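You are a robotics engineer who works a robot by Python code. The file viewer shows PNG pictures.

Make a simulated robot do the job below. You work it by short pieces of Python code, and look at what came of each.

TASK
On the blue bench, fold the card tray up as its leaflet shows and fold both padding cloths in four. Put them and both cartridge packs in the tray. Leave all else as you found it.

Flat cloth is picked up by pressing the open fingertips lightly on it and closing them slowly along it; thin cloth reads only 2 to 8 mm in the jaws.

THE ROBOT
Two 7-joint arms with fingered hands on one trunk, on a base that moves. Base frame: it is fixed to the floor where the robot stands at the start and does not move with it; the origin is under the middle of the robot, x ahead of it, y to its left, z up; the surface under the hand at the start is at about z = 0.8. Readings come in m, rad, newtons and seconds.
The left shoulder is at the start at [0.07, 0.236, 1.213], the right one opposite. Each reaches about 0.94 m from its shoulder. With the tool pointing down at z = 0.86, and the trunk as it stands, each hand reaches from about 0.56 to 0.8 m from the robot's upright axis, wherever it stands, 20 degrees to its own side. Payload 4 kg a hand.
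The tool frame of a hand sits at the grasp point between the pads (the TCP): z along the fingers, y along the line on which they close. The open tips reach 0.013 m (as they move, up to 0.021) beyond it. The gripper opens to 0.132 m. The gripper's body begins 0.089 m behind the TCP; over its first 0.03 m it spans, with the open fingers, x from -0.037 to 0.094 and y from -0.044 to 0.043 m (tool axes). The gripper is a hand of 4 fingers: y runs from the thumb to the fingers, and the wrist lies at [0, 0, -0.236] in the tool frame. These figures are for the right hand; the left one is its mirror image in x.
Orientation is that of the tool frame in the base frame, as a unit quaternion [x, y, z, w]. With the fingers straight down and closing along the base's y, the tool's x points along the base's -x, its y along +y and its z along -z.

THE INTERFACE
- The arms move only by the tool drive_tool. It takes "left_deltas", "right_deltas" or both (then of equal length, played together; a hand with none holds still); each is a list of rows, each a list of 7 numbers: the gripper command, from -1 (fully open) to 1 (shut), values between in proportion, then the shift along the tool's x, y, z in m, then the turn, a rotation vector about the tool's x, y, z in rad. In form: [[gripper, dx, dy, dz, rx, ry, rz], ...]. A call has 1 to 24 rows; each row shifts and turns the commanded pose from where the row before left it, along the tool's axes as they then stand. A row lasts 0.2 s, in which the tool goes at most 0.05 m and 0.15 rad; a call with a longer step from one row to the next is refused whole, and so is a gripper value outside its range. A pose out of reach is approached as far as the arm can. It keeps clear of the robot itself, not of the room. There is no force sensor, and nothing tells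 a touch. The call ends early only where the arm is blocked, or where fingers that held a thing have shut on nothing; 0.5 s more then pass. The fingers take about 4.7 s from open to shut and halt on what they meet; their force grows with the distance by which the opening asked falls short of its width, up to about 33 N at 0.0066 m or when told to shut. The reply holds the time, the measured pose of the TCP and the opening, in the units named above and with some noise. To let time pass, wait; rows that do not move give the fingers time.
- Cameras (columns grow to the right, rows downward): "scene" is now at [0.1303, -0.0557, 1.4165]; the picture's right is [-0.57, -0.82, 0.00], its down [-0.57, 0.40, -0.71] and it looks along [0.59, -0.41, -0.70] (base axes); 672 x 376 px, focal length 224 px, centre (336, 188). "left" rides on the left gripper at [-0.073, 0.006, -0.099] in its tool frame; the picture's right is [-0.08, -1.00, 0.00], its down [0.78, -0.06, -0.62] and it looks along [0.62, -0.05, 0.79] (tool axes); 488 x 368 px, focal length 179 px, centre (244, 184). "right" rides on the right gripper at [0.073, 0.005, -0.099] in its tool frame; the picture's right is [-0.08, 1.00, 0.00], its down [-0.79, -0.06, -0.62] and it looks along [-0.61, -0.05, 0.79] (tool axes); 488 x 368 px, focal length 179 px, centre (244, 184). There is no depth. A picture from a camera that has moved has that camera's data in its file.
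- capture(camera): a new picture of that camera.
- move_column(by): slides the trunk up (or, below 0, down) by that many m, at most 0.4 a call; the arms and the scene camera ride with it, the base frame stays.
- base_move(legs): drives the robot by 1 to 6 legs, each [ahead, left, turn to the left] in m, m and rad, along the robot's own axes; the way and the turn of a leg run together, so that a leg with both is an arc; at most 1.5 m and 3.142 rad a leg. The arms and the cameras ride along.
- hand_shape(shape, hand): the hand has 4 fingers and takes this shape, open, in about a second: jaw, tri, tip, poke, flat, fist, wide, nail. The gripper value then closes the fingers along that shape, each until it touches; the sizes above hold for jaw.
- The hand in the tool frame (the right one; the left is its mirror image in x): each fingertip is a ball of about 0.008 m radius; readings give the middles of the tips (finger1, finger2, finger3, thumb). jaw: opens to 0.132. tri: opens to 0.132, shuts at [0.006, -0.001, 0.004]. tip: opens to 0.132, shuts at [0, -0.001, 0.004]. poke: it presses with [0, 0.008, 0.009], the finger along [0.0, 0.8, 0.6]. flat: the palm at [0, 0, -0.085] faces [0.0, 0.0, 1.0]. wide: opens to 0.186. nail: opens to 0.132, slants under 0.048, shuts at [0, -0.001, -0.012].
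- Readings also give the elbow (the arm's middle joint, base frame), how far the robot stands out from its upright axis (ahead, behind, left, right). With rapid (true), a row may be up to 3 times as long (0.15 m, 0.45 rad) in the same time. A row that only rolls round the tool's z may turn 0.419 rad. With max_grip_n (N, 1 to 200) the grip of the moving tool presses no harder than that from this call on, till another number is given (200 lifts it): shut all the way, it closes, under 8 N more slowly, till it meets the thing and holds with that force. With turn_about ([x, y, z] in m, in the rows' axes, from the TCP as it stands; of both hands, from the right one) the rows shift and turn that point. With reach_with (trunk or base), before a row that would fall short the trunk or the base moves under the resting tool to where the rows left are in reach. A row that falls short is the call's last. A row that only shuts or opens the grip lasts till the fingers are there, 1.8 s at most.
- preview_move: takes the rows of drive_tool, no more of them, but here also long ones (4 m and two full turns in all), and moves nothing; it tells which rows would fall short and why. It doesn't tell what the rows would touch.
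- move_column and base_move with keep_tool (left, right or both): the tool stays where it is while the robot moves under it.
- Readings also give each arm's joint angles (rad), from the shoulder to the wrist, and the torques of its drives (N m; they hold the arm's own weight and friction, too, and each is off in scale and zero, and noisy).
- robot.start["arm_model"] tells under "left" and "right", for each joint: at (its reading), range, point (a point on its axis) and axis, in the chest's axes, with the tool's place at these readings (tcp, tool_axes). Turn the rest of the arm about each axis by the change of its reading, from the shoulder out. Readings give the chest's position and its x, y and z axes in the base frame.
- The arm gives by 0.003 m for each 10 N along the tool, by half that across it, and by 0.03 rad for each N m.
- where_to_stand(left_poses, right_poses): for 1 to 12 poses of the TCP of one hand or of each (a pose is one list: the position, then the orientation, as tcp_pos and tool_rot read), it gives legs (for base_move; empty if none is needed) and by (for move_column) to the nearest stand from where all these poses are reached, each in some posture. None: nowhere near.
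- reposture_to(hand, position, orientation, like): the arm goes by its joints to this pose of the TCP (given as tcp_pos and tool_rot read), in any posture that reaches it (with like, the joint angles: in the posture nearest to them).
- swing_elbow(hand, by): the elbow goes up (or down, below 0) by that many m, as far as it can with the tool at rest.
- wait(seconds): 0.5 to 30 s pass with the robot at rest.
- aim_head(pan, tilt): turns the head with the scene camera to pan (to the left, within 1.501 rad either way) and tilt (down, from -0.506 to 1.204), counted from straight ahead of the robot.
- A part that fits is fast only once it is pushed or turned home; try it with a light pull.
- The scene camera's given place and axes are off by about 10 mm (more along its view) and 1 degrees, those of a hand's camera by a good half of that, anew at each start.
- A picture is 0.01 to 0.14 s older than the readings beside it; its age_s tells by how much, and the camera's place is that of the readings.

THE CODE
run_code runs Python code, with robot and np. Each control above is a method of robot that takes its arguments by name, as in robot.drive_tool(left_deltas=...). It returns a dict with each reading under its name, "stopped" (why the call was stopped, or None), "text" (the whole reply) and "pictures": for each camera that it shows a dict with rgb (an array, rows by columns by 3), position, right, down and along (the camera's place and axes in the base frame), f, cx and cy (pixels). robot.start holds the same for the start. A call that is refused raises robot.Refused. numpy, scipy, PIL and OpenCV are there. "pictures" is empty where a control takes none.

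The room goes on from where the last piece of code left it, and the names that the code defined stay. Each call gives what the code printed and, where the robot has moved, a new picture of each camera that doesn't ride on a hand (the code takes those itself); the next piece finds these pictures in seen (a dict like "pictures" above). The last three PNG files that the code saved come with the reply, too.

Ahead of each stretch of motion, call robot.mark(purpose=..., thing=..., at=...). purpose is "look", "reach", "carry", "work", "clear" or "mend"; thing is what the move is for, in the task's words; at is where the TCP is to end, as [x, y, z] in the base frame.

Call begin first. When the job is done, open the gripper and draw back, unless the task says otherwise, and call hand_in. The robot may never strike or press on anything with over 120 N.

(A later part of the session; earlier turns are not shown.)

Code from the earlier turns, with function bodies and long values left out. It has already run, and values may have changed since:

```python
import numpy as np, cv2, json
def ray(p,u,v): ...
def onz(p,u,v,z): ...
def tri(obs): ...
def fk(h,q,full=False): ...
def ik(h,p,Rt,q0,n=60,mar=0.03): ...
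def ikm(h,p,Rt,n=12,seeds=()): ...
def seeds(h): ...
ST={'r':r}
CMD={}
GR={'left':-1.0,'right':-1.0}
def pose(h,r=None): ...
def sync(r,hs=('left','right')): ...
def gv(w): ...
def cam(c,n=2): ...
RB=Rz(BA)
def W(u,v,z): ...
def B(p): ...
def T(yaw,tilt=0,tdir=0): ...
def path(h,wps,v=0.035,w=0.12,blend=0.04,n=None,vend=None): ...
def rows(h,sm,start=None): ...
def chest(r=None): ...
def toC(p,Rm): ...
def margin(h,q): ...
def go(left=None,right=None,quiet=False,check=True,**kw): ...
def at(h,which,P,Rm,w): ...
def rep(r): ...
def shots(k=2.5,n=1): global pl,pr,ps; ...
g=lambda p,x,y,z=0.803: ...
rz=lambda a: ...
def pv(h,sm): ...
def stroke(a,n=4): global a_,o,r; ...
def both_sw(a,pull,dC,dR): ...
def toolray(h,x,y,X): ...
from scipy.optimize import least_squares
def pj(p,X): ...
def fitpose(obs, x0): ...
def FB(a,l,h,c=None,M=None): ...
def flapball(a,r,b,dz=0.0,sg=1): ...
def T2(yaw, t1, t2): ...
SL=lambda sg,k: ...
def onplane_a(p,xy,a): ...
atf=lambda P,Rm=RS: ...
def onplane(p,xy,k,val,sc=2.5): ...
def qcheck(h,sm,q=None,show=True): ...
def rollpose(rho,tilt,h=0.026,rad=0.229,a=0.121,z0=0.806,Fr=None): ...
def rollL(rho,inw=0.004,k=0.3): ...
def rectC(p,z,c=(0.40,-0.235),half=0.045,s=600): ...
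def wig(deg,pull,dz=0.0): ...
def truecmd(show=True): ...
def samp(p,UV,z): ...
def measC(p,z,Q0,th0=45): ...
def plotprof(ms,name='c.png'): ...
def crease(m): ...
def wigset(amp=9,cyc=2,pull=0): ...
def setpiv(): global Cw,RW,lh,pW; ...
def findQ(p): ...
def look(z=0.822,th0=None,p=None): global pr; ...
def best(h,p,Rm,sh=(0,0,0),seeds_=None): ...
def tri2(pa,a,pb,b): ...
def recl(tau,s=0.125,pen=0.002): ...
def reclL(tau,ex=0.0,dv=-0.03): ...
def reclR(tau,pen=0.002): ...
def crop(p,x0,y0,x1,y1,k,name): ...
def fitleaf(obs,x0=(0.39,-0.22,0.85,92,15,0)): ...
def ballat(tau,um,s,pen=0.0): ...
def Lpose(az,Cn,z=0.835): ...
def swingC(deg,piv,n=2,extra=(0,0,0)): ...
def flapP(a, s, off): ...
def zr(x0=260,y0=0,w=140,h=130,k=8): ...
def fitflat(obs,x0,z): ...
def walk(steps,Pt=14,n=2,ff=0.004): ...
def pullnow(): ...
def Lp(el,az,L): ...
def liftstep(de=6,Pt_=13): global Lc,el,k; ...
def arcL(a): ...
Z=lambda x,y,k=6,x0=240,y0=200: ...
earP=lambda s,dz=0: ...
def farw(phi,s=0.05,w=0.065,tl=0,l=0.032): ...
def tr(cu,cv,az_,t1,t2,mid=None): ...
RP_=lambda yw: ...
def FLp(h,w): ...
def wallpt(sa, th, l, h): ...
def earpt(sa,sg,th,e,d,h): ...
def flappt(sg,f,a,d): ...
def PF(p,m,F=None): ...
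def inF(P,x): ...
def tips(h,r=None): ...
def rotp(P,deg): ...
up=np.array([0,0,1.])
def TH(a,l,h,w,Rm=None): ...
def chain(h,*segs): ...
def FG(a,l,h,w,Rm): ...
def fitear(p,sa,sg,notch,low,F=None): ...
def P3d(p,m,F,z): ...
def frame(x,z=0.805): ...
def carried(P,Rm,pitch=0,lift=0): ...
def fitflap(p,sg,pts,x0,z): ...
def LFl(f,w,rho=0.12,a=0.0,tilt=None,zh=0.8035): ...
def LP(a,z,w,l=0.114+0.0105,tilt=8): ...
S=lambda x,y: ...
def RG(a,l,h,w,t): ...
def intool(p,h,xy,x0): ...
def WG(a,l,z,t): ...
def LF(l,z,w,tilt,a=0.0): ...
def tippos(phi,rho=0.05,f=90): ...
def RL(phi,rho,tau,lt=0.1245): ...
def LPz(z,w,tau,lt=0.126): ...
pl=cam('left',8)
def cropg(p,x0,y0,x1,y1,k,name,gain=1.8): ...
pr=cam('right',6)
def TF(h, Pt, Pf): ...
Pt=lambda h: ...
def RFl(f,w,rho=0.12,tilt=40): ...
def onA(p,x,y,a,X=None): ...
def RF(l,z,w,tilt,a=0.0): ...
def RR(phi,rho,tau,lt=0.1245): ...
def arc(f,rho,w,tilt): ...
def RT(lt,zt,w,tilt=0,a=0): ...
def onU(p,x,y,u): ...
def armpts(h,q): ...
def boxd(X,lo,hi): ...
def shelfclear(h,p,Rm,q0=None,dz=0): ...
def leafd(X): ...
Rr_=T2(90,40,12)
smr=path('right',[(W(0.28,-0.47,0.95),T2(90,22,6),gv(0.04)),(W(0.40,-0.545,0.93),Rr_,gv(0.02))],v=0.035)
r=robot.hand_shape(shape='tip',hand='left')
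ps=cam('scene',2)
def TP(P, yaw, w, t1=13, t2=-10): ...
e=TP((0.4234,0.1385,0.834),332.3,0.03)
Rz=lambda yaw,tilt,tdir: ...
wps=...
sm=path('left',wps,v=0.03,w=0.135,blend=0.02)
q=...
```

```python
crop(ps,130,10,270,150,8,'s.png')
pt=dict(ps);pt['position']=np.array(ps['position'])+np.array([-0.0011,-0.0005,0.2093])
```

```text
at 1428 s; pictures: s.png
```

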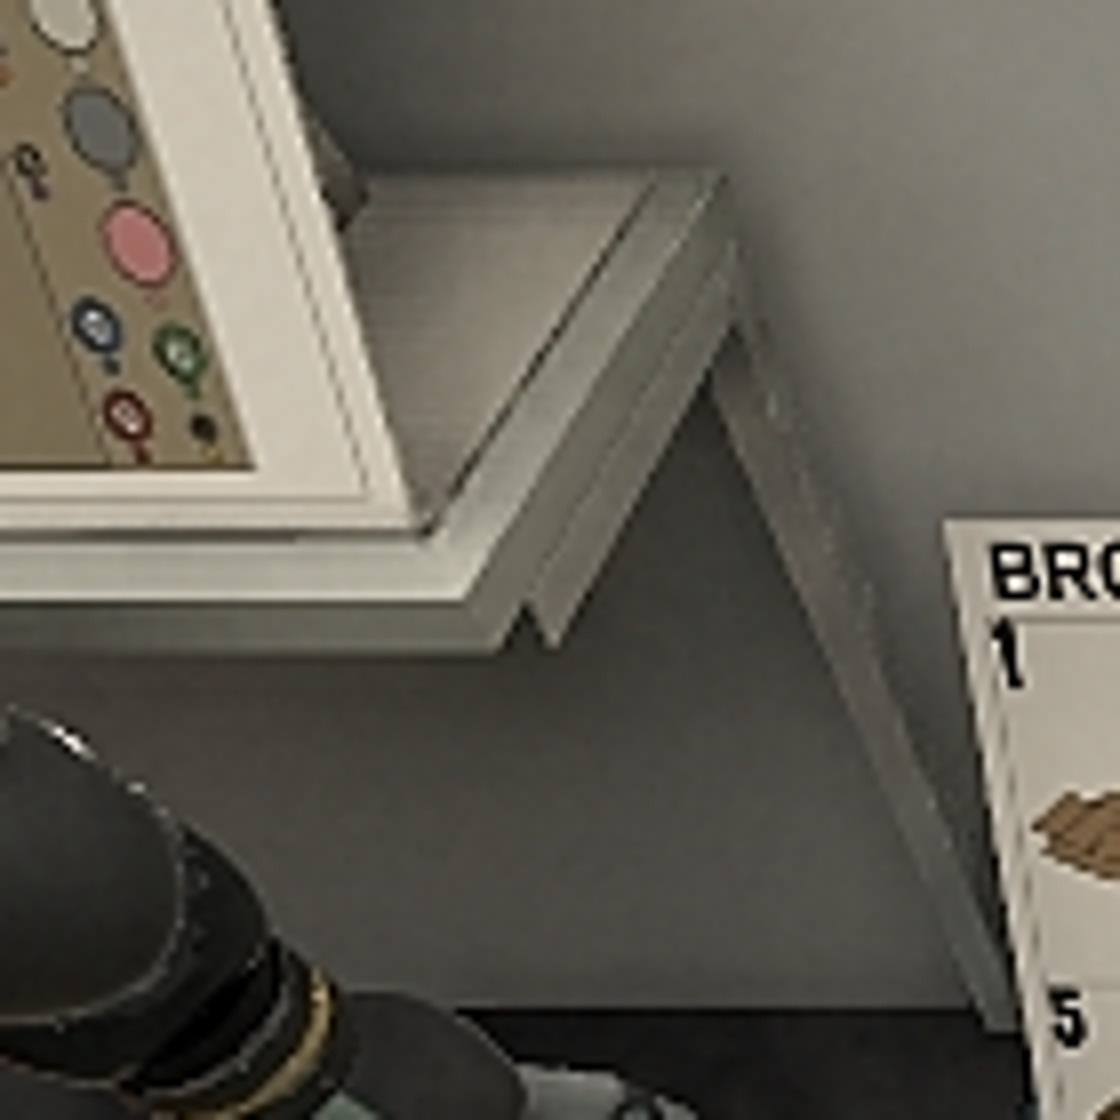

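```python
c8=lambda x,y:(130+x/8,10+y/8)
for n,a,b in (('front top',c8(465,602),(40+955/5,775/5)),('back top',c8(725,172),(40+1035/5,515/5)),('leaflet corner',c8(415,527),(40+926/5,738/5))):
    X,res=tri([(ps,*a),(pt,*b)]);print(n,B(X).round(3),res)
Xf=B(tri([(ps,*c8(465,602)),(pt,40+955/5,775/5)])[0])
print('front bottom',onU(ps,*c8(497,650),Xf[0]).round(3))
def onV(p,x,y,v):
    o,dv=ray(p,x,y);ob=B(o);db=RB.T@dv;return ob+db*(v-ob[1])/db[1]
print('bracket front bottom',onV(ps,*c8(553,650),Xf[1]).round(3),onV(ps,*c8(525,603),Xf[1]).round(3),'back',onV(ps,*c8(735,325),Xf[1]).round(3))
# wrist ball radius from the picture
Wr=pose('left')[0]-0.236*pose('left')[1][:,2];print(pj(ps,Wr),(Wr-ps['position'])@ps['along'])
crop(ps,0,30,200,190,6,'s.png')
```

```text
front top [0.36  0.003 1.162] [array([ 0.5, -0.2]), array([-0.3,  0.2])]
back top [0.587 0.005 1.163] [array([-0.7,  0.1]), array([ 0.5, -0.1])]
leaflet corner [0.384 0.022 1.167] [array([-0.,  0.]), array([ 0., -0.])]
front bottom [0.36  0.003 1.149]
bracket front bottom [0.38  0.003 1.135] [0.38  0.003 1.149] back [0.553 0.003 1.134]
[128.6324 117.9325] 0.44457922019411705
at 1428 s; pictures: s.png
```

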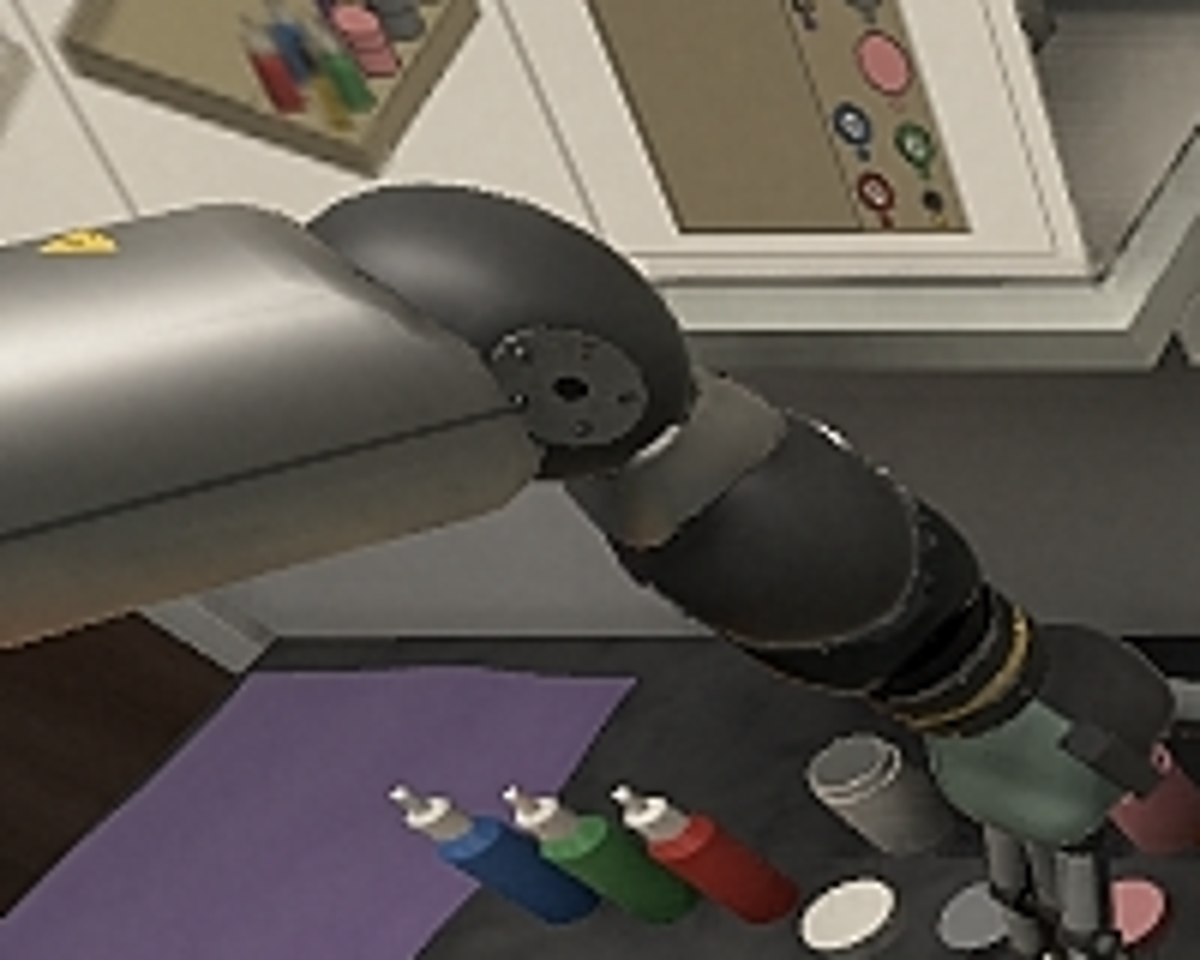

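```python
def armclear(h,q,dz=0):
    P=[x-dz*up for x in armpts(h,q)]
    X=np.r_[np.linspace(P[3],P[4],30),np.linspace(P[4],P[5],8),np.linspace(P[5],P[6],6)]
    dsh=np.minimum.reduce([boxd(X,(0.36,0.003,1.149),(0.6,0.48,1.165)),boxd(X,(0.38,0.003,1.134),(0.6,0.02,1.15)),boxd(X,(0.385,0.02,1.165),(0.6,0.46,1.25))])
    return round(float(dsh.min()-0.045),3),P
def chk(h,p,Rm,q0,dz=0):
    q,e=ik(h,*toC(p+dz*up,Rm),q0);cl,P=armclear(h,q,dz);return q,cl,P,e
q0=np.array(ST['r']['left_joint angles']);cl,P=armclear('left',q0);print(cl,np.round(P[3:],3),[pj(ps,W(*x)).round(0) for x in P[3:]])
for dz,t1,t2 in ((0,13,-10),(0,18,-10),(0,22,-15),(0.08,18,-10),(0,15,-30),(0,25,0)):
    print(dz,t1,t2);q=q0.copy()
    for s in sm[:16:2]:q=chk('left',s[0],s[1],q,dz)[0]
    for P_,yaw in (((0.4234,0.1385,0.83),332),((0.4234,0.1385,0.811),332),((0.433,0.087,0.812),360),((0.428,0.087,0.83),360),((0.385,0.13,0.83),332),((0.395,0.087,0.812),360)):
        p_,R_,_=TP(P_,yaw,0.02,t1,t2);q,cl,P,e=chk('left',p_,R_,q,dz)
        print('  ',q.round(2),P[4].round(3),P[5].round(3),cl,round(e,4),'m %.2f'%margin('left',q))
```

```text
0.015 [[0.044 0.255 1.273]
 [0.288 0.131 1.205]
 [0.304 0.125 1.128]
 [0.313 0.119 1.074]] [array([-344.,  191.]), array([81., 87.]), array([126., 118.]), array([151., 135.])]
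0 13 -10
   [ 1.47  0.95 -1.76  1.39 -1.06 -0.17  1.5 ] [0.355 0.127 1.142] [0.372 0.119 1.066] -0.036 0.0 m 0.41
   [ 1.44  0.93 -1.77  1.36 -1.02 -0.18  1.49] [0.355 0.128 1.123] [0.372 0.119 1.047] -0.018 0.0 m 0.45
   [ 1.41  0.75 -1.7   1.28 -1.2  -0.31  2.08] [0.391 0.053 1.126] [0.396 0.045 1.048] -0.031 0.0002 m 0.27
   [ 1.44  0.78 -1.69  1.33 -1.24 -0.31  2.11] [0.386 0.052 1.144] [0.392 0.045 1.066] -0.045 0.0 m 0.22
   [ 1.45  1.04 -1.73  1.57 -1.08 -0.24  1.57] [0.32  0.123 1.142] [0.333 0.11  1.066] -0.005 0.0001 m 0.39
   [ 1.4   0.85 -1.7   1.47 -1.22 -0.36  2.17] [0.357 0.055 1.125] [0.358 0.045 1.048] -0.021 0.0001 m 0.25
0 18 -10
   [ 1.45  1.02 -1.75  1.47 -0.96 -0.19  1.49] [0.332 0.142 1.136] [0.353 0.129 1.061] -0.014 0.0 m 0.51
   [ 1.42  1.01 -1.76  1.45 -0.91 -0.2   1.48] [0.332 0.142 1.117] [0.354 0.129 1.042] -0.002 0.0 m 0.55
   [ 1.39  0.82 -1.69  1.4  -1.12 -0.39  2.11] [0.368 0.058 1.121] [0.376 0.045 1.043] -0.02 0.0 m 0.34
   [ 1.42  0.84 -1.68  1.45 -1.17 -0.39  2.13] [0.363 0.058 1.139] [0.371 0.045 1.061] -0.036 0.0 m 0.30
   [ 1.43  1.12 -1.73  1.64 -0.97 -0.26  1.55] [0.297 0.138 1.136] [0.315 0.12  1.061] 0.02 0.0001 m 0.50
   [ 1.39  0.91 -1.7   1.57 -1.14 -0.44  2.18] [0.334 0.06  1.121] [0.338 0.045 1.043] -0.006 0.0 m 0.32
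0 22 -15
   [ 1.43  1.08 -1.76  1.59 -0.86 -0.33  1.5 ] [0.306 0.137 1.125] [0.33  0.118 1.052] 0.014 0.0 m 0.61
   [ 1.4   1.07 -1.78  1.56 -0.81 -0.33  1.49] [0.306 0.138 1.105] [0.33  0.118 1.033] 0.024 0.0 m 0.66
   [ 1.38  0.82 -1.7   1.47 -1.12 -0.55  2.17] [0.355 0.04  1.111] [0.36  0.025 1.034] -0.008 0.0 m 0.35
   [ 1.4   0.84 -1.69  1.52 -1.17 -0.54  2.2 ] [0.351 0.039 1.13 ] [0.355 0.025 1.052] -0.024 0.0 m 0.30
   [ 1.4   1.16 -1.75  1.74 -0.87 -0.4   1.55] [0.271 0.133 1.125] [0.292 0.11  1.052] 0.047 0.0 m 0.60
   [ 1.37  0.9  -1.71  1.63 -1.15 -0.59  2.25] [0.322 0.041 1.111] [0.322 0.025 1.034] 0.008 0.0 m 0.31
0.08 18 -10
   [ 1.65  1.06 -1.78  1.55 -1.11 -0.14  1.56] [0.331 0.137 1.136] [0.354 0.129 1.061] -0.013 0.0 m 0.36
   [ 1.61  1.05 -1.8   1.54 -1.07 -0.15  1.55] [0.331 0.138 1.117] [0.354 0.129 1.042] -0.002 0.0 m 0.40
   [ 1.59  0.85 -1.75  1.5  -1.26 -0.3   2.2 ] [0.365 0.051 1.121] [0.376 0.045 1.043] -0.019 0.0 m 0.21
   [ 1.62  0.86 -1.74  1.53 -1.3  -0.29  2.22] [0.36  0.05  1.139] [0.371 0.045 1.061] -0.035 0.0 m 0.17
   [ 1.64  1.15 -1.76  1.72 -1.14 -0.19  1.63] [0.295 0.132 1.136] [0.315 0.12  1.061] 0.021 0.0001 m 0.33
   [ 1.6   0.93 -1.76  1.67 -1.28 -0.34  2.28] [0.331 0.052 1.121] [0.338 0.045 1.043] -0.005 0.0 m 0.18
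0 15 -30
   [ 1.44  0.93 -1.81  1.61 -1.03 -0.65  1.67] [0.322 0.067 1.112] [0.33  0.052 1.036] 0.008 0.0 m 0.43
   [ 1.41  0.92 -1.82  1.58 -0.98 -0.66  1.65] [0.322 0.068 1.093] [0.33  0.052 1.017] 0.023 0.0 m 0.49
   [ 1.36  0.56 -1.7   1.22 -1.41 -0.66  2.28] [ 0.403 -0.035  1.095] [ 0.391 -0.033  1.018] -0.013 0.0 m 0.05
   [ 1.43  0.57 -1.78  1.28 -1.44 -0.6   2.34] [ 0.397 -0.04   1.113] [ 0.386 -0.033  1.036] -0.022 0.0001 m 0.03
   [ 1.46  0.99 -1.85  1.76 -1.07 -0.7   1.78] [0.29  0.059 1.113] [0.291 0.044 1.036] 0.034 0.0 m 0.39
   [ 1.42  0.62 -1.83  1.42 -1.44 -0.62  2.45] [ 0.369 -0.042  1.094] [ 0.353 -0.033  1.018] 0.003 0.0 m 0.03
0 25 0
   [ 1.4   1.1  -1.71  1.42 -0.84  0.04  1.4 ] [0.317 0.191 1.128] [0.348 0.179 1.056] 0.003 0.0 m 0.62
   [ 1.37  1.09 -1.72  1.39 -0.8   0.04  1.39] [0.317 0.191 1.109] [0.348 0.179 1.037] 0.014 0.0 m 0.67
   [ 1.33  0.99 -1.65  1.53 -0.89 -0.32  2.01] [0.325 0.11  1.11 ] [0.347 0.087 1.038] 0.007 0.0 m 0.58
   [ 1.36  1.02 -1.64  1.57 -0.93 -0.33  2.03] [0.321 0.11  1.128] [0.342 0.087 1.056] -0.001 0.0 m 0.54
   [ 1.38  1.2  -1.69  1.59 -0.83 -0.03  1.44] [0.281 0.188 1.127] [0.309 0.17  1.056] 0.037 0.0002 m 0.63
   [ 1.32  1.08 -1.66  1.68 -0.88 -0.37  2.05] [0.29  0.113 1.11 ] [0.309 0.087 1.038] 0.035 0.0 m 0.59
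at 1428 s; pictures: none, as the robot has not moved
```

```python
def fam2(h,p,Rm,n=60):
    pc,Rc=toC(p,Rm);o=ikm(h,pc,Rc,n,seeds(h));o.sort(key=lambda q:armpts(h,q)[3][2]);last=None
    for q in o:
        if last is None or np.abs(q-last).max()>0.25:
            cl,P=armclear(h,q);print('  ',np.round(q,2),'m %.2f'%margin(h,q),'elbow',P[3].round(2),'j5',P[4].round(2),cl);last=q
    return o
print('now');o=fam2('left',*CMD['left'])
for P_,yaw in (((0.4234,0.1385,0.82),332),((0.435,0.087,0.815),360)):
    print(P_);fam2('left',*TP(P_,yaw,0.02,8,0)[:2])
print(robot.preview_move(left_deltas=rows('left',sm[:12]))['text'])
```

```text
now
   [ 1.15  1.12 -1.12  1.68 -1.44 -0.17 -1.61] m 0.03 elbow [0.04 0.25 1.19] j5 [0.3  0.14 1.2 ] 0.011
   [ 1.42  1.15 -1.5   1.7  -1.3  -0.08 -1.56] m 0.17 elbow [0.04 0.26 1.22] j5 [0.3  0.14 1.2 ] 0.011
   [ 1.69  1.14 -1.87  1.73 -1.17  0.   -1.51] m 0.30 elbow [0.04 0.26 1.26] j5 [0.29 0.13 1.2 ] 0.011
   [ 1.63 -0.33  1.78  1.68  1.43 -0.17 -0.3 ] m 0.04 elbow [ 0.21 -0.13  1.26] j5 [0.31 0.13 1.21] 0.009
   [ 1.87  1.11 -2.12  1.74 -1.06  0.06 -1.46] m 0.41 elbow [0.05 0.25 1.28] j5 [0.29 0.13 1.2 ] 0.012
   [-1.12  2.09  0.79  1.76 -0.95  0.11 -1.41] m 0.03 elbow [0.05 0.24 1.31] j5 [0.29 0.12 1.2 ] 0.012
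   [ 2.07  1.03 -2.43  1.77 -0.9   0.13 -1.39] m 0.14 elbow [0.06 0.24 1.32] j5 [0.29 0.12 1.2 ] 0.012
   [-1.01  2.15  0.61  1.77 -0.84  0.15 -1.36] m 0.14 elbow [0.06 0.23 1.33] j5 [0.28 0.12 1.2 ] 0.013
   [ 2.13  0.99 -2.54  1.77 -0.84  0.15 -1.36] m 0.03 elbow [0.06 0.23 1.33] j5 [0.28 0.12 1.2 ] 0.013
   [-0.94  2.22  0.47  1.79 -0.73  0.19 -1.31] m 0.21 elbow [0.07 0.22 1.35] j5 [0.28 0.12 1.2 ] 0.013
   [-0.84  2.39  0.2   1.81 -0.48  0.25 -1.19] m 0.18 elbow [0.09 0.18 1.4 ] j5 [0.28 0.12 1.2 ] 0.013
   [ 2.1  -0.04  2.48  1.78  0.75  0.18 -0.58] m 0.09 elbow [ 0.19 -0.04  1.4 ] j5 [0.28 0.13 1.2 ] 0.013
   [-0.82  2.54  0.03  1.82 -0.26  0.28 -1.08] m 0.03 elbow [0.1  0.15 1.42] j5 [0.27 0.12 1.2 ] 0.013
(0.4234, 0.1385, 0.82)
   [ 0.59  0.13  0.36  1.3   0.05 -1.8  -0.91] m 0.20 elbow [0.09 0.01 0.98] j5 [0.34 0.11 1.04] 0.042
   [ 0.6   0.11  0.44  1.29 -0.22 -1.8  -0.72] m 0.20 elbow [0.09 0.   0.98] j5 [0.34 0.13 1.04] 0.043
   [ 0.61  0.18  0.19  1.25  0.58 -1.81 -1.31] m 0.19 elbow [0.09 0.02 0.98] j5 [0.36 0.09 1.04] 0.043
   [ 0.63  0.1   0.53  1.26 -0.51 -1.81 -0.5 ] m 0.20 elbow [0.1  0.   0.99] j5 [0.34 0.14 1.03] 0.043
   [ 0.61  0.19  0.18  1.25  0.61 -1.82 -1.33] m 0.19 elbow [0.09 0.02 0.99] j5 [0.36 0.09 1.04] 0.043
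   [ 0.65  0.22  0.09  1.18  0.9  -1.83 -1.55] m 0.17 elbow [0.1  0.03 1.  ] j5 [0.38 0.08 1.04] 0.043
   [ 0.77  0.12  0.73  1.05 -1.27 -1.87  0.11] m 0.14 elbow [0.13 0.02 1.02] j5 [0.35 0.19 1.03] 0.043
   [ 1.12  0.77 -1.    0.96 -1.44 -0.34  1.13] m 0.03 elbow [0.12 0.18 1.14] j5 [0.4  0.18 1.13] -0.031
   [ 1.24  0.81 -1.3   1.01 -1.34 -0.16  1.22] m 0.13 elbow [0.12 0.18 1.17] j5 [0.4  0.16 1.14] -0.038
   [ 1.37  0.83 -1.58  1.06 -1.24 -0.01  1.31] m 0.23 elbow [0.13 0.19 1.2 ] j5 [0.4  0.15 1.14] -0.043
   [ 1.58  0.81 -2.    1.13 -1.05  0.19  1.47] m 0.42 elbow [0.13 0.18 1.24] j5 [0.39 0.14 1.14] -0.044
   [ 1.71  0.76 -2.28  1.18 -0.88  0.31  1.6 ] m 0.29 elbow [0.14 0.17 1.26] j5 [0.39 0.13 1.14] -0.045
   [1.72 0.01 2.32 1.17 0.93 0.28 2.97] m 0.03 elbow [ 0.22 -0.02  1.28] j5 [0.38 0.16 1.13] -0.044
   [ 1.82  0.69 -2.54  1.23 -0.69  0.4   1.75] m 0.03 elbow [0.15 0.16 1.29] j5 [0.38 0.13 1.13] -0.042
   [1.81 0.09 2.54 1.22 0.72 0.39 2.8 ] m 0.03 elbow [0.21 0.   1.3 ] j5 [0.37 0.15 1.13] -0.04
(0.435, 0.087, 0.815)
   [ 0.56  0.11  0.22  1.33  0.05 -1.76 -0.29] m 0.25 elbow [ 0.08 -0.    0.97] j5 [0.35 0.06 1.03] 0.048
   [ 0.56  0.13  0.14  1.32  0.33 -1.76 -0.5 ] m 0.24 elbow [0.08 0.   0.97] j5 [0.35 0.05 1.03] 0.048
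   [ 0.59  0.08  0.37  1.3  -0.47 -1.77  0.09] m 0.24 elbow [ 0.09 -0.01  0.98] j5 [0.35 0.09 1.03] 0.048
   [ 0.58  0.15  0.07  1.29  0.54 -1.77 -0.66] m 0.24 elbow [0.09 0.01 0.98] j5 [0.36 0.04 1.03] 0.048
   [ 0.62  0.17 -0.02  1.23  0.85 -1.78 -0.9 ] m 0.23 elbow [0.1  0.01 0.99] j5 [0.37 0.03 1.03] 0.048
   [ 0.69  0.09  0.52  1.15 -1.11 -1.8   0.6 ] m 0.21 elbow [ 0.11 -0.    1.  ] j5 [0.36 0.13 1.03] 0.048
   [ 0.73  0.19 -0.14  1.05  1.35 -1.81 -1.33] m 0.12 elbow [0.12 0.01 1.01] j5 [0.4  0.01 1.04] 0.047
   [ 0.76  0.11  0.57  1.02 -1.42 -1.81  0.88] m 0.05 elbow [0.13 0.01 1.02] j5 [0.37 0.15 1.03] 0.047
   [ 1.11  0.69 -1.01  1.01 -1.44 -0.46  1.73] m 0.03 elbow [0.13 0.15 1.14] j5 [0.41 0.12 1.13] -0.025
   [ 1.34  0.74 -1.51  1.09 -1.27 -0.15  1.89] m 0.20 elbow [0.14 0.16 1.18] j5 [0.41 0.1  1.13] -0.039
   [ 1.56 -0.22  1.97  1.15  1.11  0.04 -2.54] m 0.18 elbow [ 0.22 -0.1   1.23] j5 [0.41 0.09 1.13] -0.045
   [ 1.68  0.68 -2.22  1.21 -0.93  0.19  2.18] m 0.35 elbow [0.16 0.15 1.26] j5 [0.4  0.07 1.13] -0.045
   [ 1.81  0.58 -2.54  1.26 -0.7   0.32  2.36] m 0.03 elbow [0.17 0.13 1.29] j5 [0.39 0.07 1.13] -0.045
   [ 1.81 -0.05  2.54  1.27  0.65  0.34 -2.91] m 0.03 elbow [ 0.22 -0.05  1.3 ] j5 [0.38 0.09 1.13] -0.045
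every row is in reach
left fingertips at the last pose, as now bent (base frame): [[0.516, 0.2, 0.877], [0.551, 0.2, 0.874], [0.548, 0.167, 0.887], [0.647, 0.304, 0.894]]
at 1428 s; pictures: scene
```

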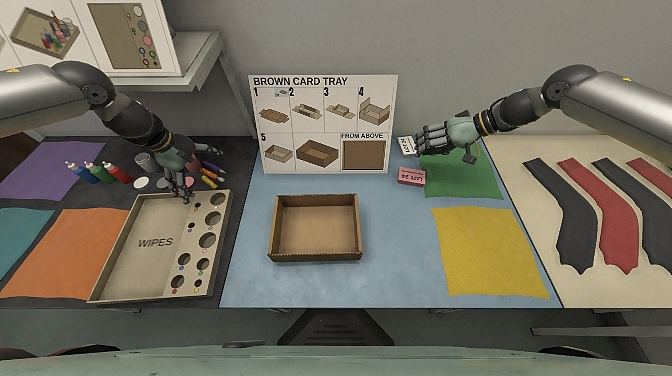

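```python
def simjoint(h,qa,qb,n=12):
    c,M=chest();loc=np.array(ST['r'][h+'_fingertips'])
    for t in np.linspace(0,1,n):
        q=qa+(qb-qa)*t;p,Rm=fk(h,q)[:2];p=c+M@p;Rm=M@Rm;cl,P=armclear(h,q);tp=np.array([B(p+Rm@x) for x in loc])
        print('  %.2f'%t,B(p).round(3),'z',(RB.T@Rm[:,2]).round(2),'y',(RB.T@Rm[:,1]).round(2),'tipz %.3f'%tp[:,2].min(),'leaf %.3f'%leafd(tp).min(),'el',P[3].round(2),cl)
tgt=TP((0.36,0.12,0.875),332,0.13,15,0)
qb,e=ik('left',*toC(*tgt[:2]),np.array([0.6,0.13,0.3,1.3,0.1,-1.8,-0.9]));print(qb.round(2),e,B(tgt[0]))
simjoint('left',q0,qb)
# continuous way: lean 45 deg, then the family there
Rm=T(240,45,0);print('lean pose');o=fam2('left',W(0.37,0.10,0.91),Rm)
```

```text
[ 0.54  0.04  0.37  1.61  0.11 -1.96 -0.94] 0.00017758864760364723 [0.4211 0.0875 0.8987]
  0.00 [0.346 0.1   0.897] z [ 0.18 -0.1  -0.98] y [-0.85  0.49 -0.21] tipz 0.876 leaf 0.131 el [0.04 0.25 1.27] 0.015
  0.09 [0.439 0.032 0.943] z [ 0.43 -0.13 -0.89] y [-0.76  0.48 -0.44] tipz 0.904 leaf 0.053 el [0.08 0.24 1.26] -0.026
  0.18 [ 0.51  -0.043  1.006] z [ 0.64 -0.19 -0.74] y [-0.64  0.4  -0.66] tipz 0.945 leaf 0.006 el [0.1  0.21 1.25] -0.04
  0.27 [ 0.559 -0.108  1.08 ] z [ 0.8  -0.24 -0.56] y [-0.51  0.22 -0.83] tipz 1.003 leaf 0.005 el [0.13 0.19 1.22] 0.01
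  0.36 [ 0.589 -0.145  1.155] z [ 0.9  -0.23 -0.37] y [-0.39 -0.05 -0.92] tipz 1.067 leaf 0.010 el [0.14 0.16 1.2 ] 0.027
  0.45 [ 0.606 -0.148  1.216] z [ 0.96 -0.15 -0.23] y [-0.27 -0.35 -0.89] tipz 1.125 leaf 0.067 el [0.16 0.14 1.17] 0.036
  0.55 [ 0.615 -0.115  1.25 ] z [ 0.98 -0.02 -0.19] y [-0.16 -0.65 -0.74] tipz 1.166 leaf 0.112 el [0.16 0.11 1.13] 0.036
  0.64 [ 0.614 -0.058  1.243] z [ 0.96  0.13 -0.26] y [-0.01 -0.87 -0.49] tipz 1.180 leaf 0.127 el [0.16 0.09 1.1 ] 0.025
  0.73 [0.6   0.006 1.193] z [ 0.87  0.23 -0.44] y [ 0.17 -0.97 -0.18] tipz 1.158 leaf 0.107 el [0.15 0.06 1.06] 0.004
  0.82 [0.565 0.06  1.107] z [ 0.7   0.24 -0.67] y [ 0.4  -0.91  0.09] tipz 1.097 leaf 0.054 el [0.13 0.03 1.03] -0.042
  0.91 [0.505 0.089 1.002] z [ 0.48  0.12 -0.87] y [ 0.64 -0.73  0.25] tipz 0.979 leaf 0.060 el [0.11 0.01 0.99] -0.045
  1.00 [0.421 0.088 0.899] z [ 0.23 -0.12 -0.97] y [ 0.85 -0.45  0.26] tipz 0.875 leaf 0.080 el [ 0.08 -0.02  0.97] -0.023
lean pose
   [ 0.11  0.38  0.45  2.03 -1.44 -1.01 -0.83] m 0.03 elbow [-0.06  0.09  0.93] j5 [0.16 0.16 1.09] 0.117
   [ 0.36 -0.17  0.41  2.03  1.44 -1.59  2.31] m 0.03 elbow [ 0.02 -0.1   0.94] j5 [0.22 0.03 1.09] 0.105
   [ 0.11  0.38  0.44  2.03 -1.44 -1.01 -0.83] m 0.03 elbow [-0.06  0.09  0.94] j5 [0.16 0.16 1.09] 0.117
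   [ 0.36 -0.17  0.41  2.03  1.44 -1.59  2.31] m 0.03 elbow [ 0.02 -0.1   0.94] j5 [0.22 0.03 1.09] 0.105
   [ 0.35 -0.3   0.53  2.08  0.99 -1.55  2.6 ] m 0.10 elbow [ 0.01 -0.14  0.94] j5 [0.2  0.02 1.08] 0.117
   [ 0.09  0.44  0.4   2.04 -1.39 -0.98 -0.8 ] m 0.08 elbow [-0.07  0.11  0.94] j5 [0.16 0.16 1.1 ] 0.117
   [ 0.35 -0.32  0.55  2.09  0.88 -1.54  2.67] m 0.08 elbow [ 0.01 -0.14  0.94] j5 [0.2  0.02 1.08] 0.117
   [ 0.07  0.48  0.37  2.04 -1.35 -0.96 -0.78] m 0.11 elbow [-0.08  0.12  0.95] j5 [0.16 0.16 1.1 ] 0.117
   [-0.01  0.94  0.06  2.08 -0.99 -0.77 -0.55] m 0.44 elbow [-0.1   0.23  1.04] j5 [0.16 0.15 1.12] 0.117
   [ 0.09  1.24 -0.26  2.1  -0.75 -0.67 -0.38] m 0.42 elbow [-0.09  0.28  1.13] j5 [0.16 0.15 1.13] 0.117
   [ 0.32  1.36 -0.59  2.1  -0.64 -0.64 -0.31] m 0.41 elbow [-0.07  0.29  1.17] j5 [0.17 0.15 1.13] 0.117
   [ 1.02  1.44 -1.38  2.11 -0.53 -0.61 -0.23] m 0.41 elbow [-0.06  0.29  1.21] j5 [0.17 0.14 1.13] 0.117
   [ 1.41  1.44 -1.8   2.11 -0.49 -0.6  -0.2 ] m 0.40 elbow [-0.05  0.29  1.23] j5 [0.17 0.14 1.13] 0.117
   [ 1.81  1.4  -2.24  2.11 -0.43 -0.59 -0.16] m 0.32 elbow [-0.04  0.29  1.25] j5 [0.17 0.14 1.13] 0.117
   [-1.12  1.78  0.65  2.11 -0.38 -0.58 -0.13] m 0.03 elbow [-0.03  0.29  1.26] j5 [0.17 0.14 1.14] 0.117
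   [ 2.05  1.35 -2.54  2.11 -0.37 -0.58 -0.12] m 0.03 elbow [-0.03  0.29  1.27] j5 [0.17 0.14 1.14] 0.117
   [ 1.7  -0.37  2.05  2.06  1.21 -0.87  0.94] m 0.03 elbow [ 0.21 -0.15  1.28] j5 [0.21 0.11 1.16] 0.106
   [-1.01  1.82  0.51  2.12 -0.34 -0.58 -0.11] m 0.14 elbow [-0.03  0.28  1.28] j5 [0.17 0.14 1.14] 0.117
   [ 1.73 -0.35  2.08  2.06  1.18 -0.86  0.93] m 0.05 elbow [ 0.21 -0.14  1.29] j5 [0.21 0.11 1.16] 0.107
   [-0.88  1.91  0.31  2.12 -0.26 -0.57 -0.05] m 0.27 elbow [-0.01  0.28  1.3 ] j5 [0.17 0.14 1.14] 0.117
   [-0.81  2.48 -0.17  2.12  0.22 -0.56  0.28] m 0.08 elbow [0.09 0.17 1.41] j5 [0.18 0.13 1.15] 0.117
at 1428 s; pictures: none, as the robot has not moved
```

```python
print('jar',B(onz(ps,194,165.75,0.802)).round(3),B(onz(ps,100+405/4,130+142/4,0.802)).round(3),B(onz(ps,100+375/4,130+168/4,0.802)).round(3))
def TF3(c,azt,z,lean,w=0.02,off=0.005,fw=0.0):
    # middle finger ball on the handle at bench point c (axis azimuth azt = toward the head), fingers on the near side
    t=np.radians(azt);ax=np.array([np.cos(t),np.sin(t)]);nr=np.array([np.sin(t),-np.cos(t)])
    return at('left','f2',W(*(np.array(c)+off*nr+fw*ax),z),T2(azt+270,-lean,0),w)
for lean in (30,35):
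    q=q0.copy();print(lean)
    for c,azt,z in (((0.41,0.14),-117.7,0.86),((0.4423,0.1446),-117.7,0.84),((0.4423,0.1446),-117.7,0.823),((0.451,0.102),-90.5,0.823),((0.451,0.102),-90.5,0.845),((0.41,0.143),-118.5,0.84),((0.413,0.102),-90,0.84)):
        p_,R_,_=TF3(c,azt,z,lean,fw=0.008);q,cl,P,e=chk('left',p_,R_,q)
        print('  ',B(p_).round(3),q.round(2),P[4].round(3),cl,round(e,4),'m %.2f'%margin('left',q))
```

```text
jar [0.445 0.215 0.802] [0.446 0.19  0.802] [0.417 0.207 0.802]
30
   [0.413 0.129 0.873] [ 1.66  1.22 -2.02  1.62 -0.68  0.05 -1.64] [0.272 0.198 1.146] 0.034 0.0 m 0.55
   [0.446 0.134 0.853] [ 1.6   1.12 -2.02  1.46 -0.63  0.11 -1.65] [0.303 0.199 1.126] 0.016 0.0001 m 0.54
   [0.446 0.134 0.836] [ 1.57  1.1  -2.03  1.44 -0.59  0.11 -1.66] [0.303 0.199 1.109] 0.025 0.0 m 0.53
   [0.459 0.094 0.836] [ 1.53  1.01 -1.95  1.58 -0.69 -0.3  -1.08] [0.313 0.115 1.111] 0.015 0.0 m 0.61
   [0.459 0.094 0.858] [ 1.57  1.03 -1.94  1.61 -0.75 -0.29 -1.07] [0.313 0.115 1.134] 0.005 0.0 m 0.63
   [0.413 0.132 0.853] [ 1.61  1.21 -2.02  1.59 -0.64  0.06 -1.67] [0.273 0.202 1.126] 0.043 0.0 m 0.55
   [0.421 0.094 0.853] [ 1.57  1.11 -1.96  1.75 -0.74 -0.36 -1.04] [0.278 0.118 1.129] 0.039 0.0 m 0.60
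35
   [0.412 0.13  0.874] [ 1.63  1.28 -2.02  1.66 -0.57  0.05 -1.67] [0.251 0.21  1.133] 0.056 0.0001 m 0.54
   [0.445 0.134 0.854] [ 1.58  1.18 -2.03  1.51 -0.51  0.1  -1.67] [0.282 0.21  1.112] 0.04 0.0001 m 0.53
   [0.445 0.134 0.837] [ 1.54  1.16 -2.04  1.48 -0.47  0.11 -1.68] [0.282 0.21  1.095] 0.05 0.0 m 0.53
   [0.458 0.094 0.837] [ 1.5   1.06 -1.97  1.65 -0.58 -0.37 -1.12] [0.291 0.121 1.098] 0.041 0.0 m 0.60
   [0.458 0.094 0.859] [ 1.55  1.08 -1.95  1.68 -0.63 -0.37 -1.1 ] [0.291 0.121 1.12 ] 0.03 0.0 m 0.61
   [0.412 0.133 0.854] [ 1.58  1.26 -2.03  1.62 -0.52  0.06 -1.7 ] [0.252 0.214 1.113] 0.066 0.0 m 0.54
   [0.42  0.094 0.854] [ 1.55  1.16 -1.98  1.81 -0.62 -0.44 -1.09] [0.256 0.124 1.115] 0.064 0.0 m 0.59
at 1428 s; pictures: none, as the robot has not moved
```

```python
pT,RT_=pose('left')
def toolpt(x,y,xp):
    o,dv=ray(pl,x/2.5,y/2.5);ol=RT_.T@(o-pT);dl=RT_.T@dv;return (ol+dl*(xp-ol[0])/dl[0]).round(4)
for w,pts in ((0.034,((545,362),(463,355),(347,437))),(0.045,((460,395),(432,356),(327,440))),(0.09,((442,352),(360,355),(262,455)))):
    print(w,toolpt(*pts[0],-0.023),toolpt(*pts[1],-0.0325),toolpt(*pts[2],-0.034))
print('thumb .034',toolpt(722,447,0),toolpt(780,468,-0.0095),toolpt(918,564,-0.012))
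print('thumb .09',toolpt(816,455,0),toolpt(872,474,-0.0095),toolpt(982,592,-0.012))
```

```text
0.034 [-0.023   0.0245  0.009 ] [-0.0325  0.0396 -0.0092] [-0.034  0.048 -0.043]
0.045 [-0.023   0.0414 -0.0102] [-0.0325  0.0458 -0.0105] [-0.034   0.0506 -0.0441]
0.09 [-0.023   0.0522  0.0113] [-0.0325  0.0605 -0.0121] [-0.034   0.0577 -0.0485]
thumb .034 [ 0.     -0.0269  0.0073] [-0.0095 -0.0355 -0.0133] [-0.012  -0.0526 -0.0436]
thumb .09 [ 0.     -0.0543  0.006 ] [-0.0095 -0.0582 -0.0136] [-0.012  -0.0613 -0.0493]
at 1428 s; pictures: none, as the robot has not moved
```

```python
r=robot.hand_shape(shape='jaw',hand='left');ST['r']=r;GR['left']=-1
t=truecmd(False);CMD['left']=(t['left'],CMD['left'][1])
cp=(0.4423,0.1446)
e=TF3(cp,-117.7,0.834,35,0.034,0.004,0.008)
wps=[(W(0.365,0.11,0.895),T2(151,-27,0),gv(0.09)),(W(0.42,0.125,0.872),T2(152,-35,0),gv(0.05)),e]
sm=path('left',wps,v=0.02,blend=0.02);print(len(sm),pv('left',sm))
q=q0.copy();cls=[]
for s in sm: q,cl,P,er=chk('left',s[0],s[1],q);cls.append(cl)
print(cls)
if min(cls)>0.012:
    r=go(left=sm,quiet=True);rep(r);rl0=r;print(armclear('left',np.array(r['left_joint angles']))[0],[B(x).round(4) for x in tips('left')])
    shots(n=2);ps=cam('scene',2);crop(ps,60,40,300,220,5,'s.png')
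```

```text
20 every row is in reach
[0.014, 0.019, 0.025, 0.03, 0.035, 0.041, 0.046, 0.051, 0.053, 0.052, 0.051, 0.05, 0.05, 0.05, 0.05, 0.05, 0.046, 0.041, 0.038, 0.037]
l at [0.4503 0.1304 0.8525] err [-0.3 -0.8  0.1] F [ 3.4 -2.5 -5.9] tip 70.2 | r at [ 0.3996 -0.5449  0.9293] err [-0.1  0.1 -0.4] F [ 0.2 -0.3 -0.1] tip 0.0 |  None
0.038 [array([0.445 , 0.1588, 0.834 ]), array([0.4357, 0.1387, 0.8348]), array([0.4237, 0.1182, 0.8338]), array([0.4727, 0.1178, 0.8658])]
at 1433 s; pictures: scene, r.png, l.png, s.png
```

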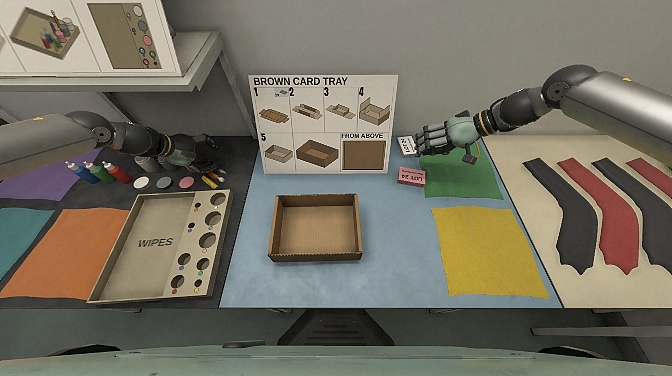

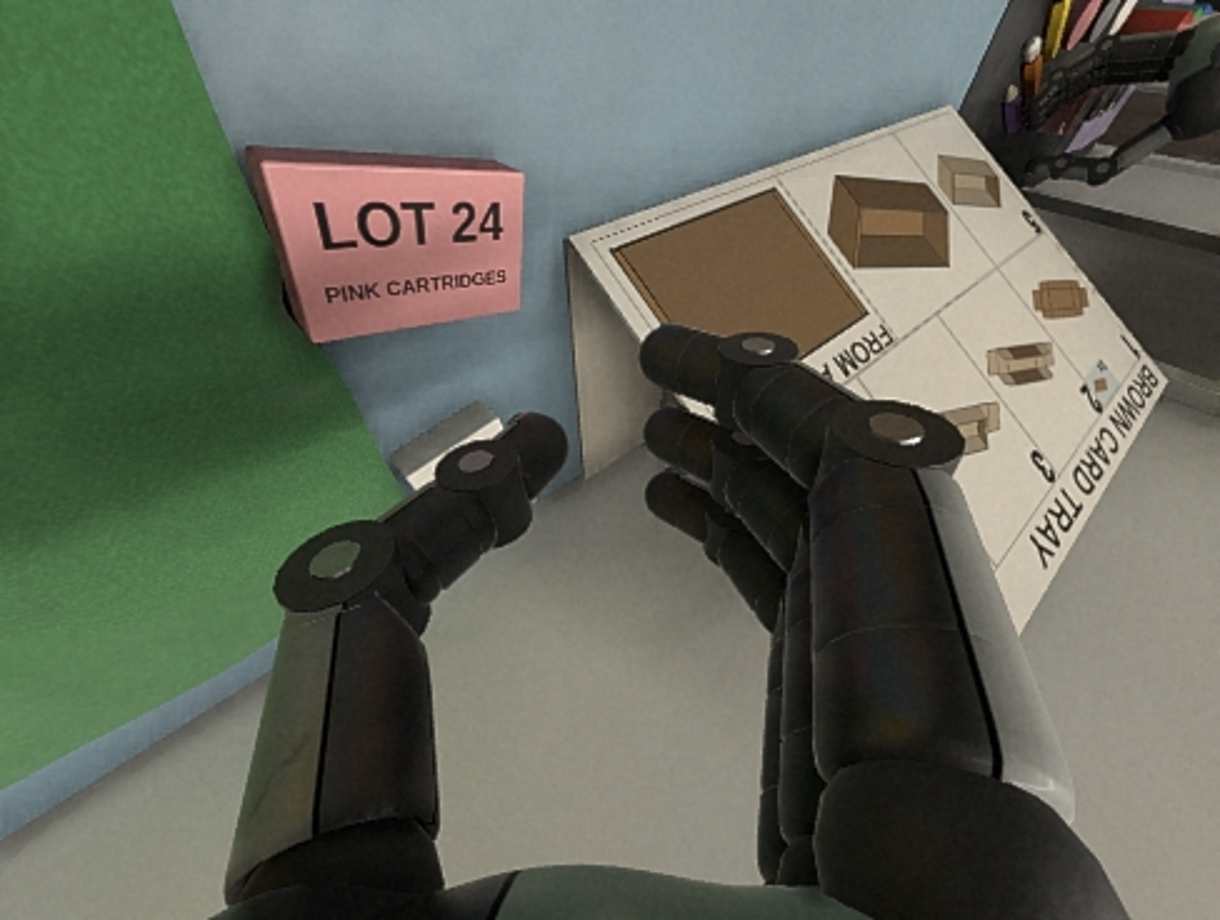

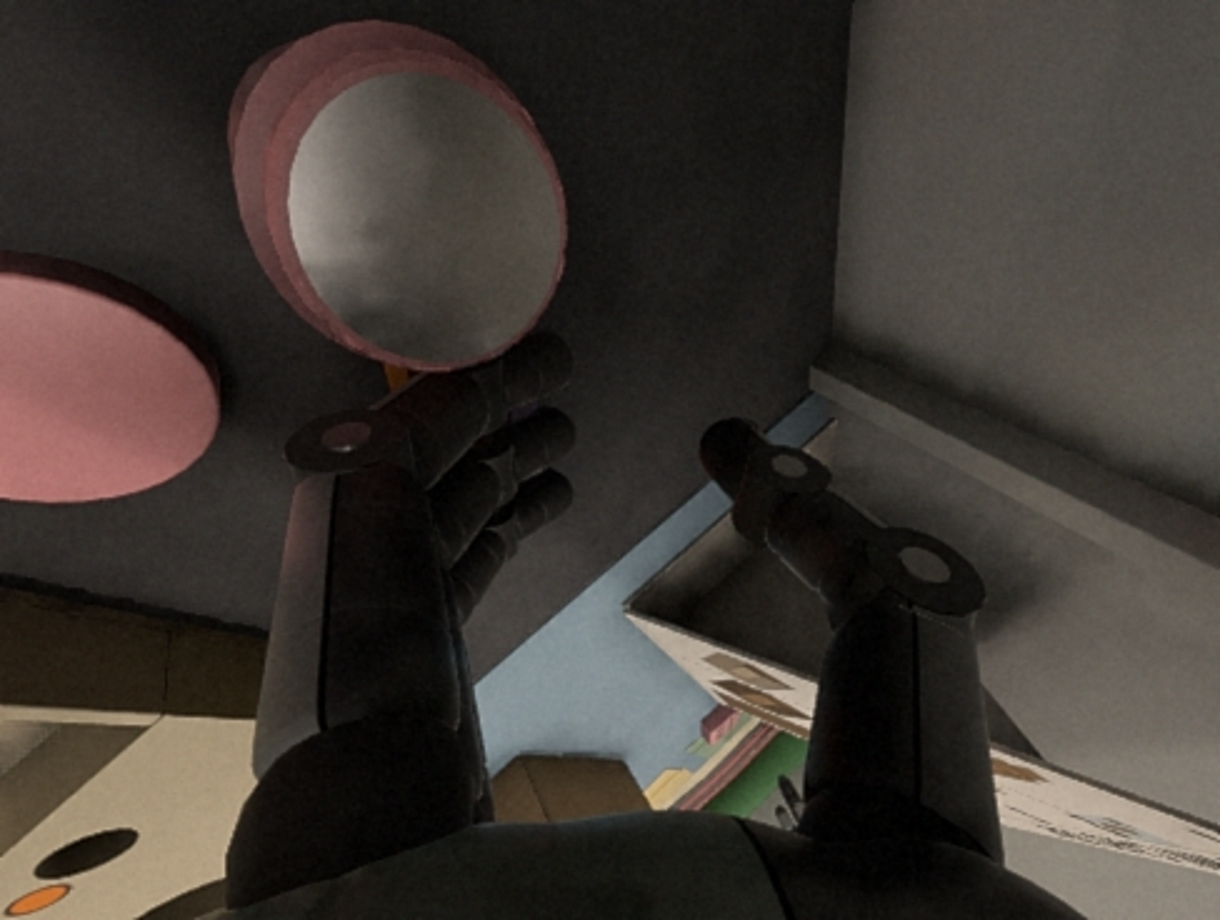

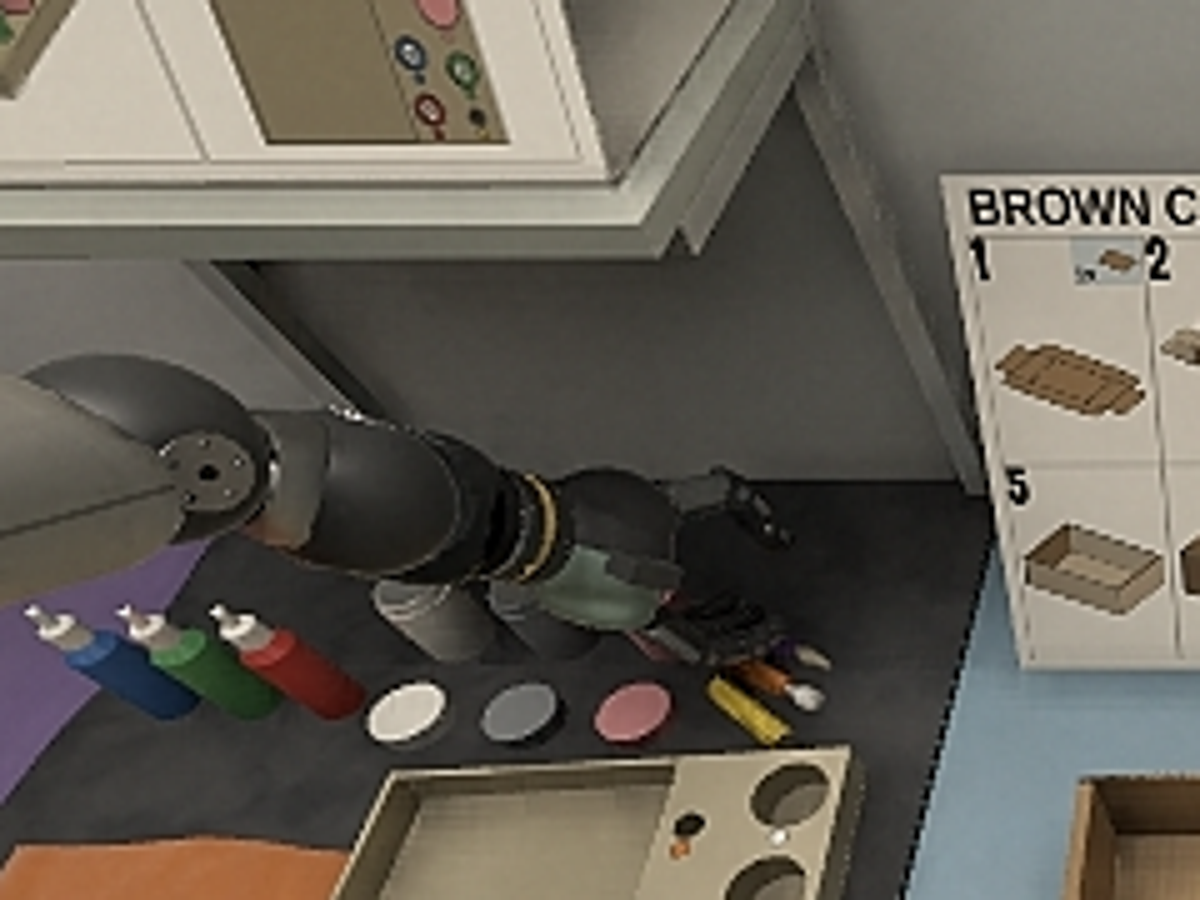

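```python
for z in (0.85,0.86,0.87):
    X=np.array([g(pl,*xy,z) for xy in ((268,190),(568,225),(410,48),(440,372),(320,315),(520,100))])[:,:2]
    s=least_squares(lambda c:np.linalg.norm(X-c[:2],axis=1)-c[2],[0.44,0.21,0.02]);print(z,s.x.round(4),np.abs(s.fun).max().round(4))
print(B(pl['position']),g(pl,229,125,0.802).round(3),g(pl,262,60,0.802).round(3))
cropg(pr,380,0,488,85,11,'r.png',2.2)
```

```text
0.85 [0.4418 0.2012 0.0226] 0.0003
0.86 [0.4404 0.2045 0.0198] 0.0003
0.87 [0.4389 0.2078 0.0169] 0.0002
[0.4304 0.2275 0.9291] [0.427 0.222 0.802] [0.439 0.227 0.802]
at 1433 s; pictures: r.png
```

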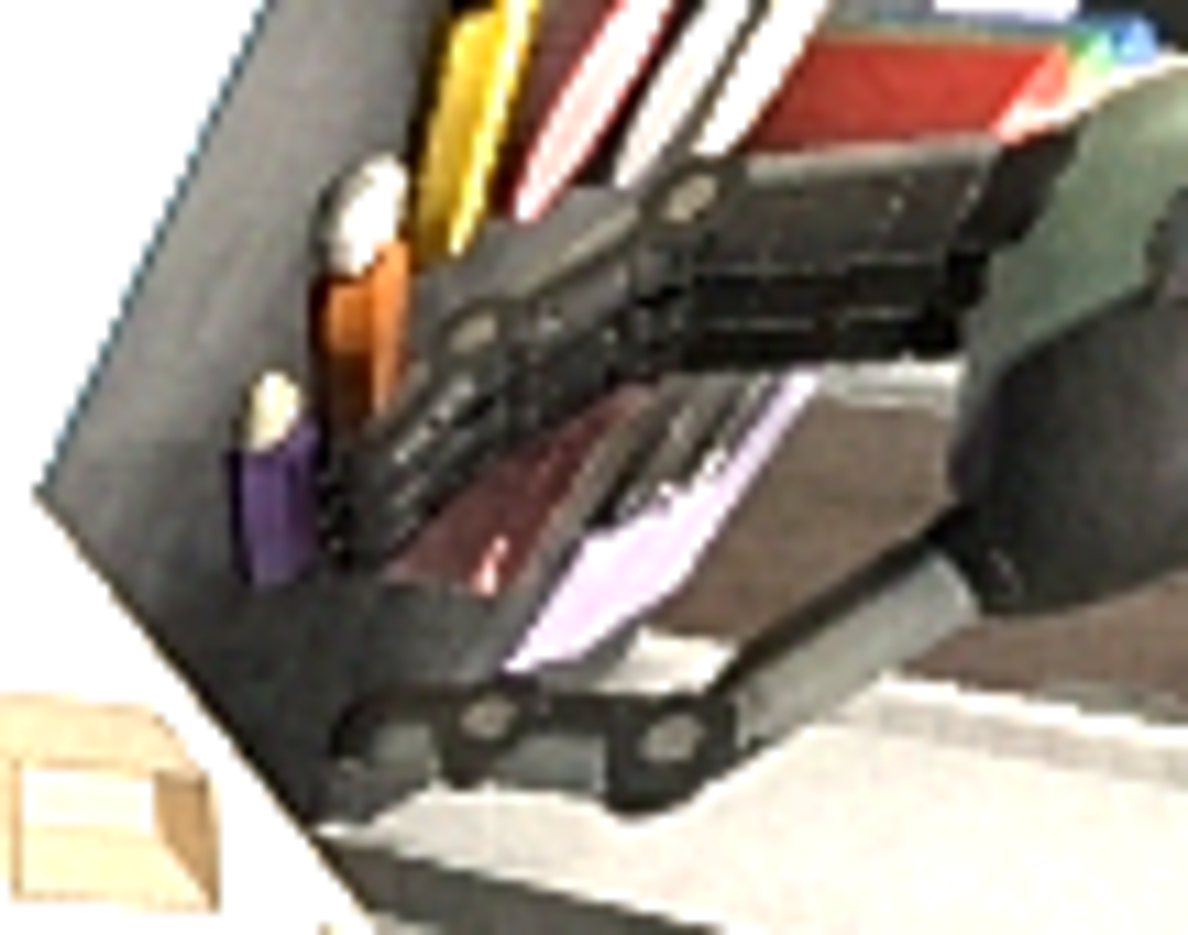

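```python
e=TF3(cp,-117.7,0.8215,35,0.034,0.004,0.009)
r=go(left=path('left',[e],n=3),quiet=True,max_grip_n=9);rep(r);print([B(x).round(4) for x in tips('left')])
shots(n=2);cropg(pr,380,0,488,85,11,'r.png',2.2)
```

```text
l at [0.4502 0.1306 0.8426] err [0.  0.3 2.7] F [-0.9  0.3  4.8] tip 3.0 | r at [ 0.3993 -0.5451  0.9294] err [-0.5 -0.2 -0.3] F [-0.3 -0.6  0.9] tip 0.0 |  None
[array([0.4457, 0.1587, 0.8252]), array([0.4362, 0.1379, 0.8252]), array([0.4263, 0.1178, 0.8256]), array([0.4715, 0.1201, 0.8541])]
at 1435 s; pictures: scene, l.png, r.png
```

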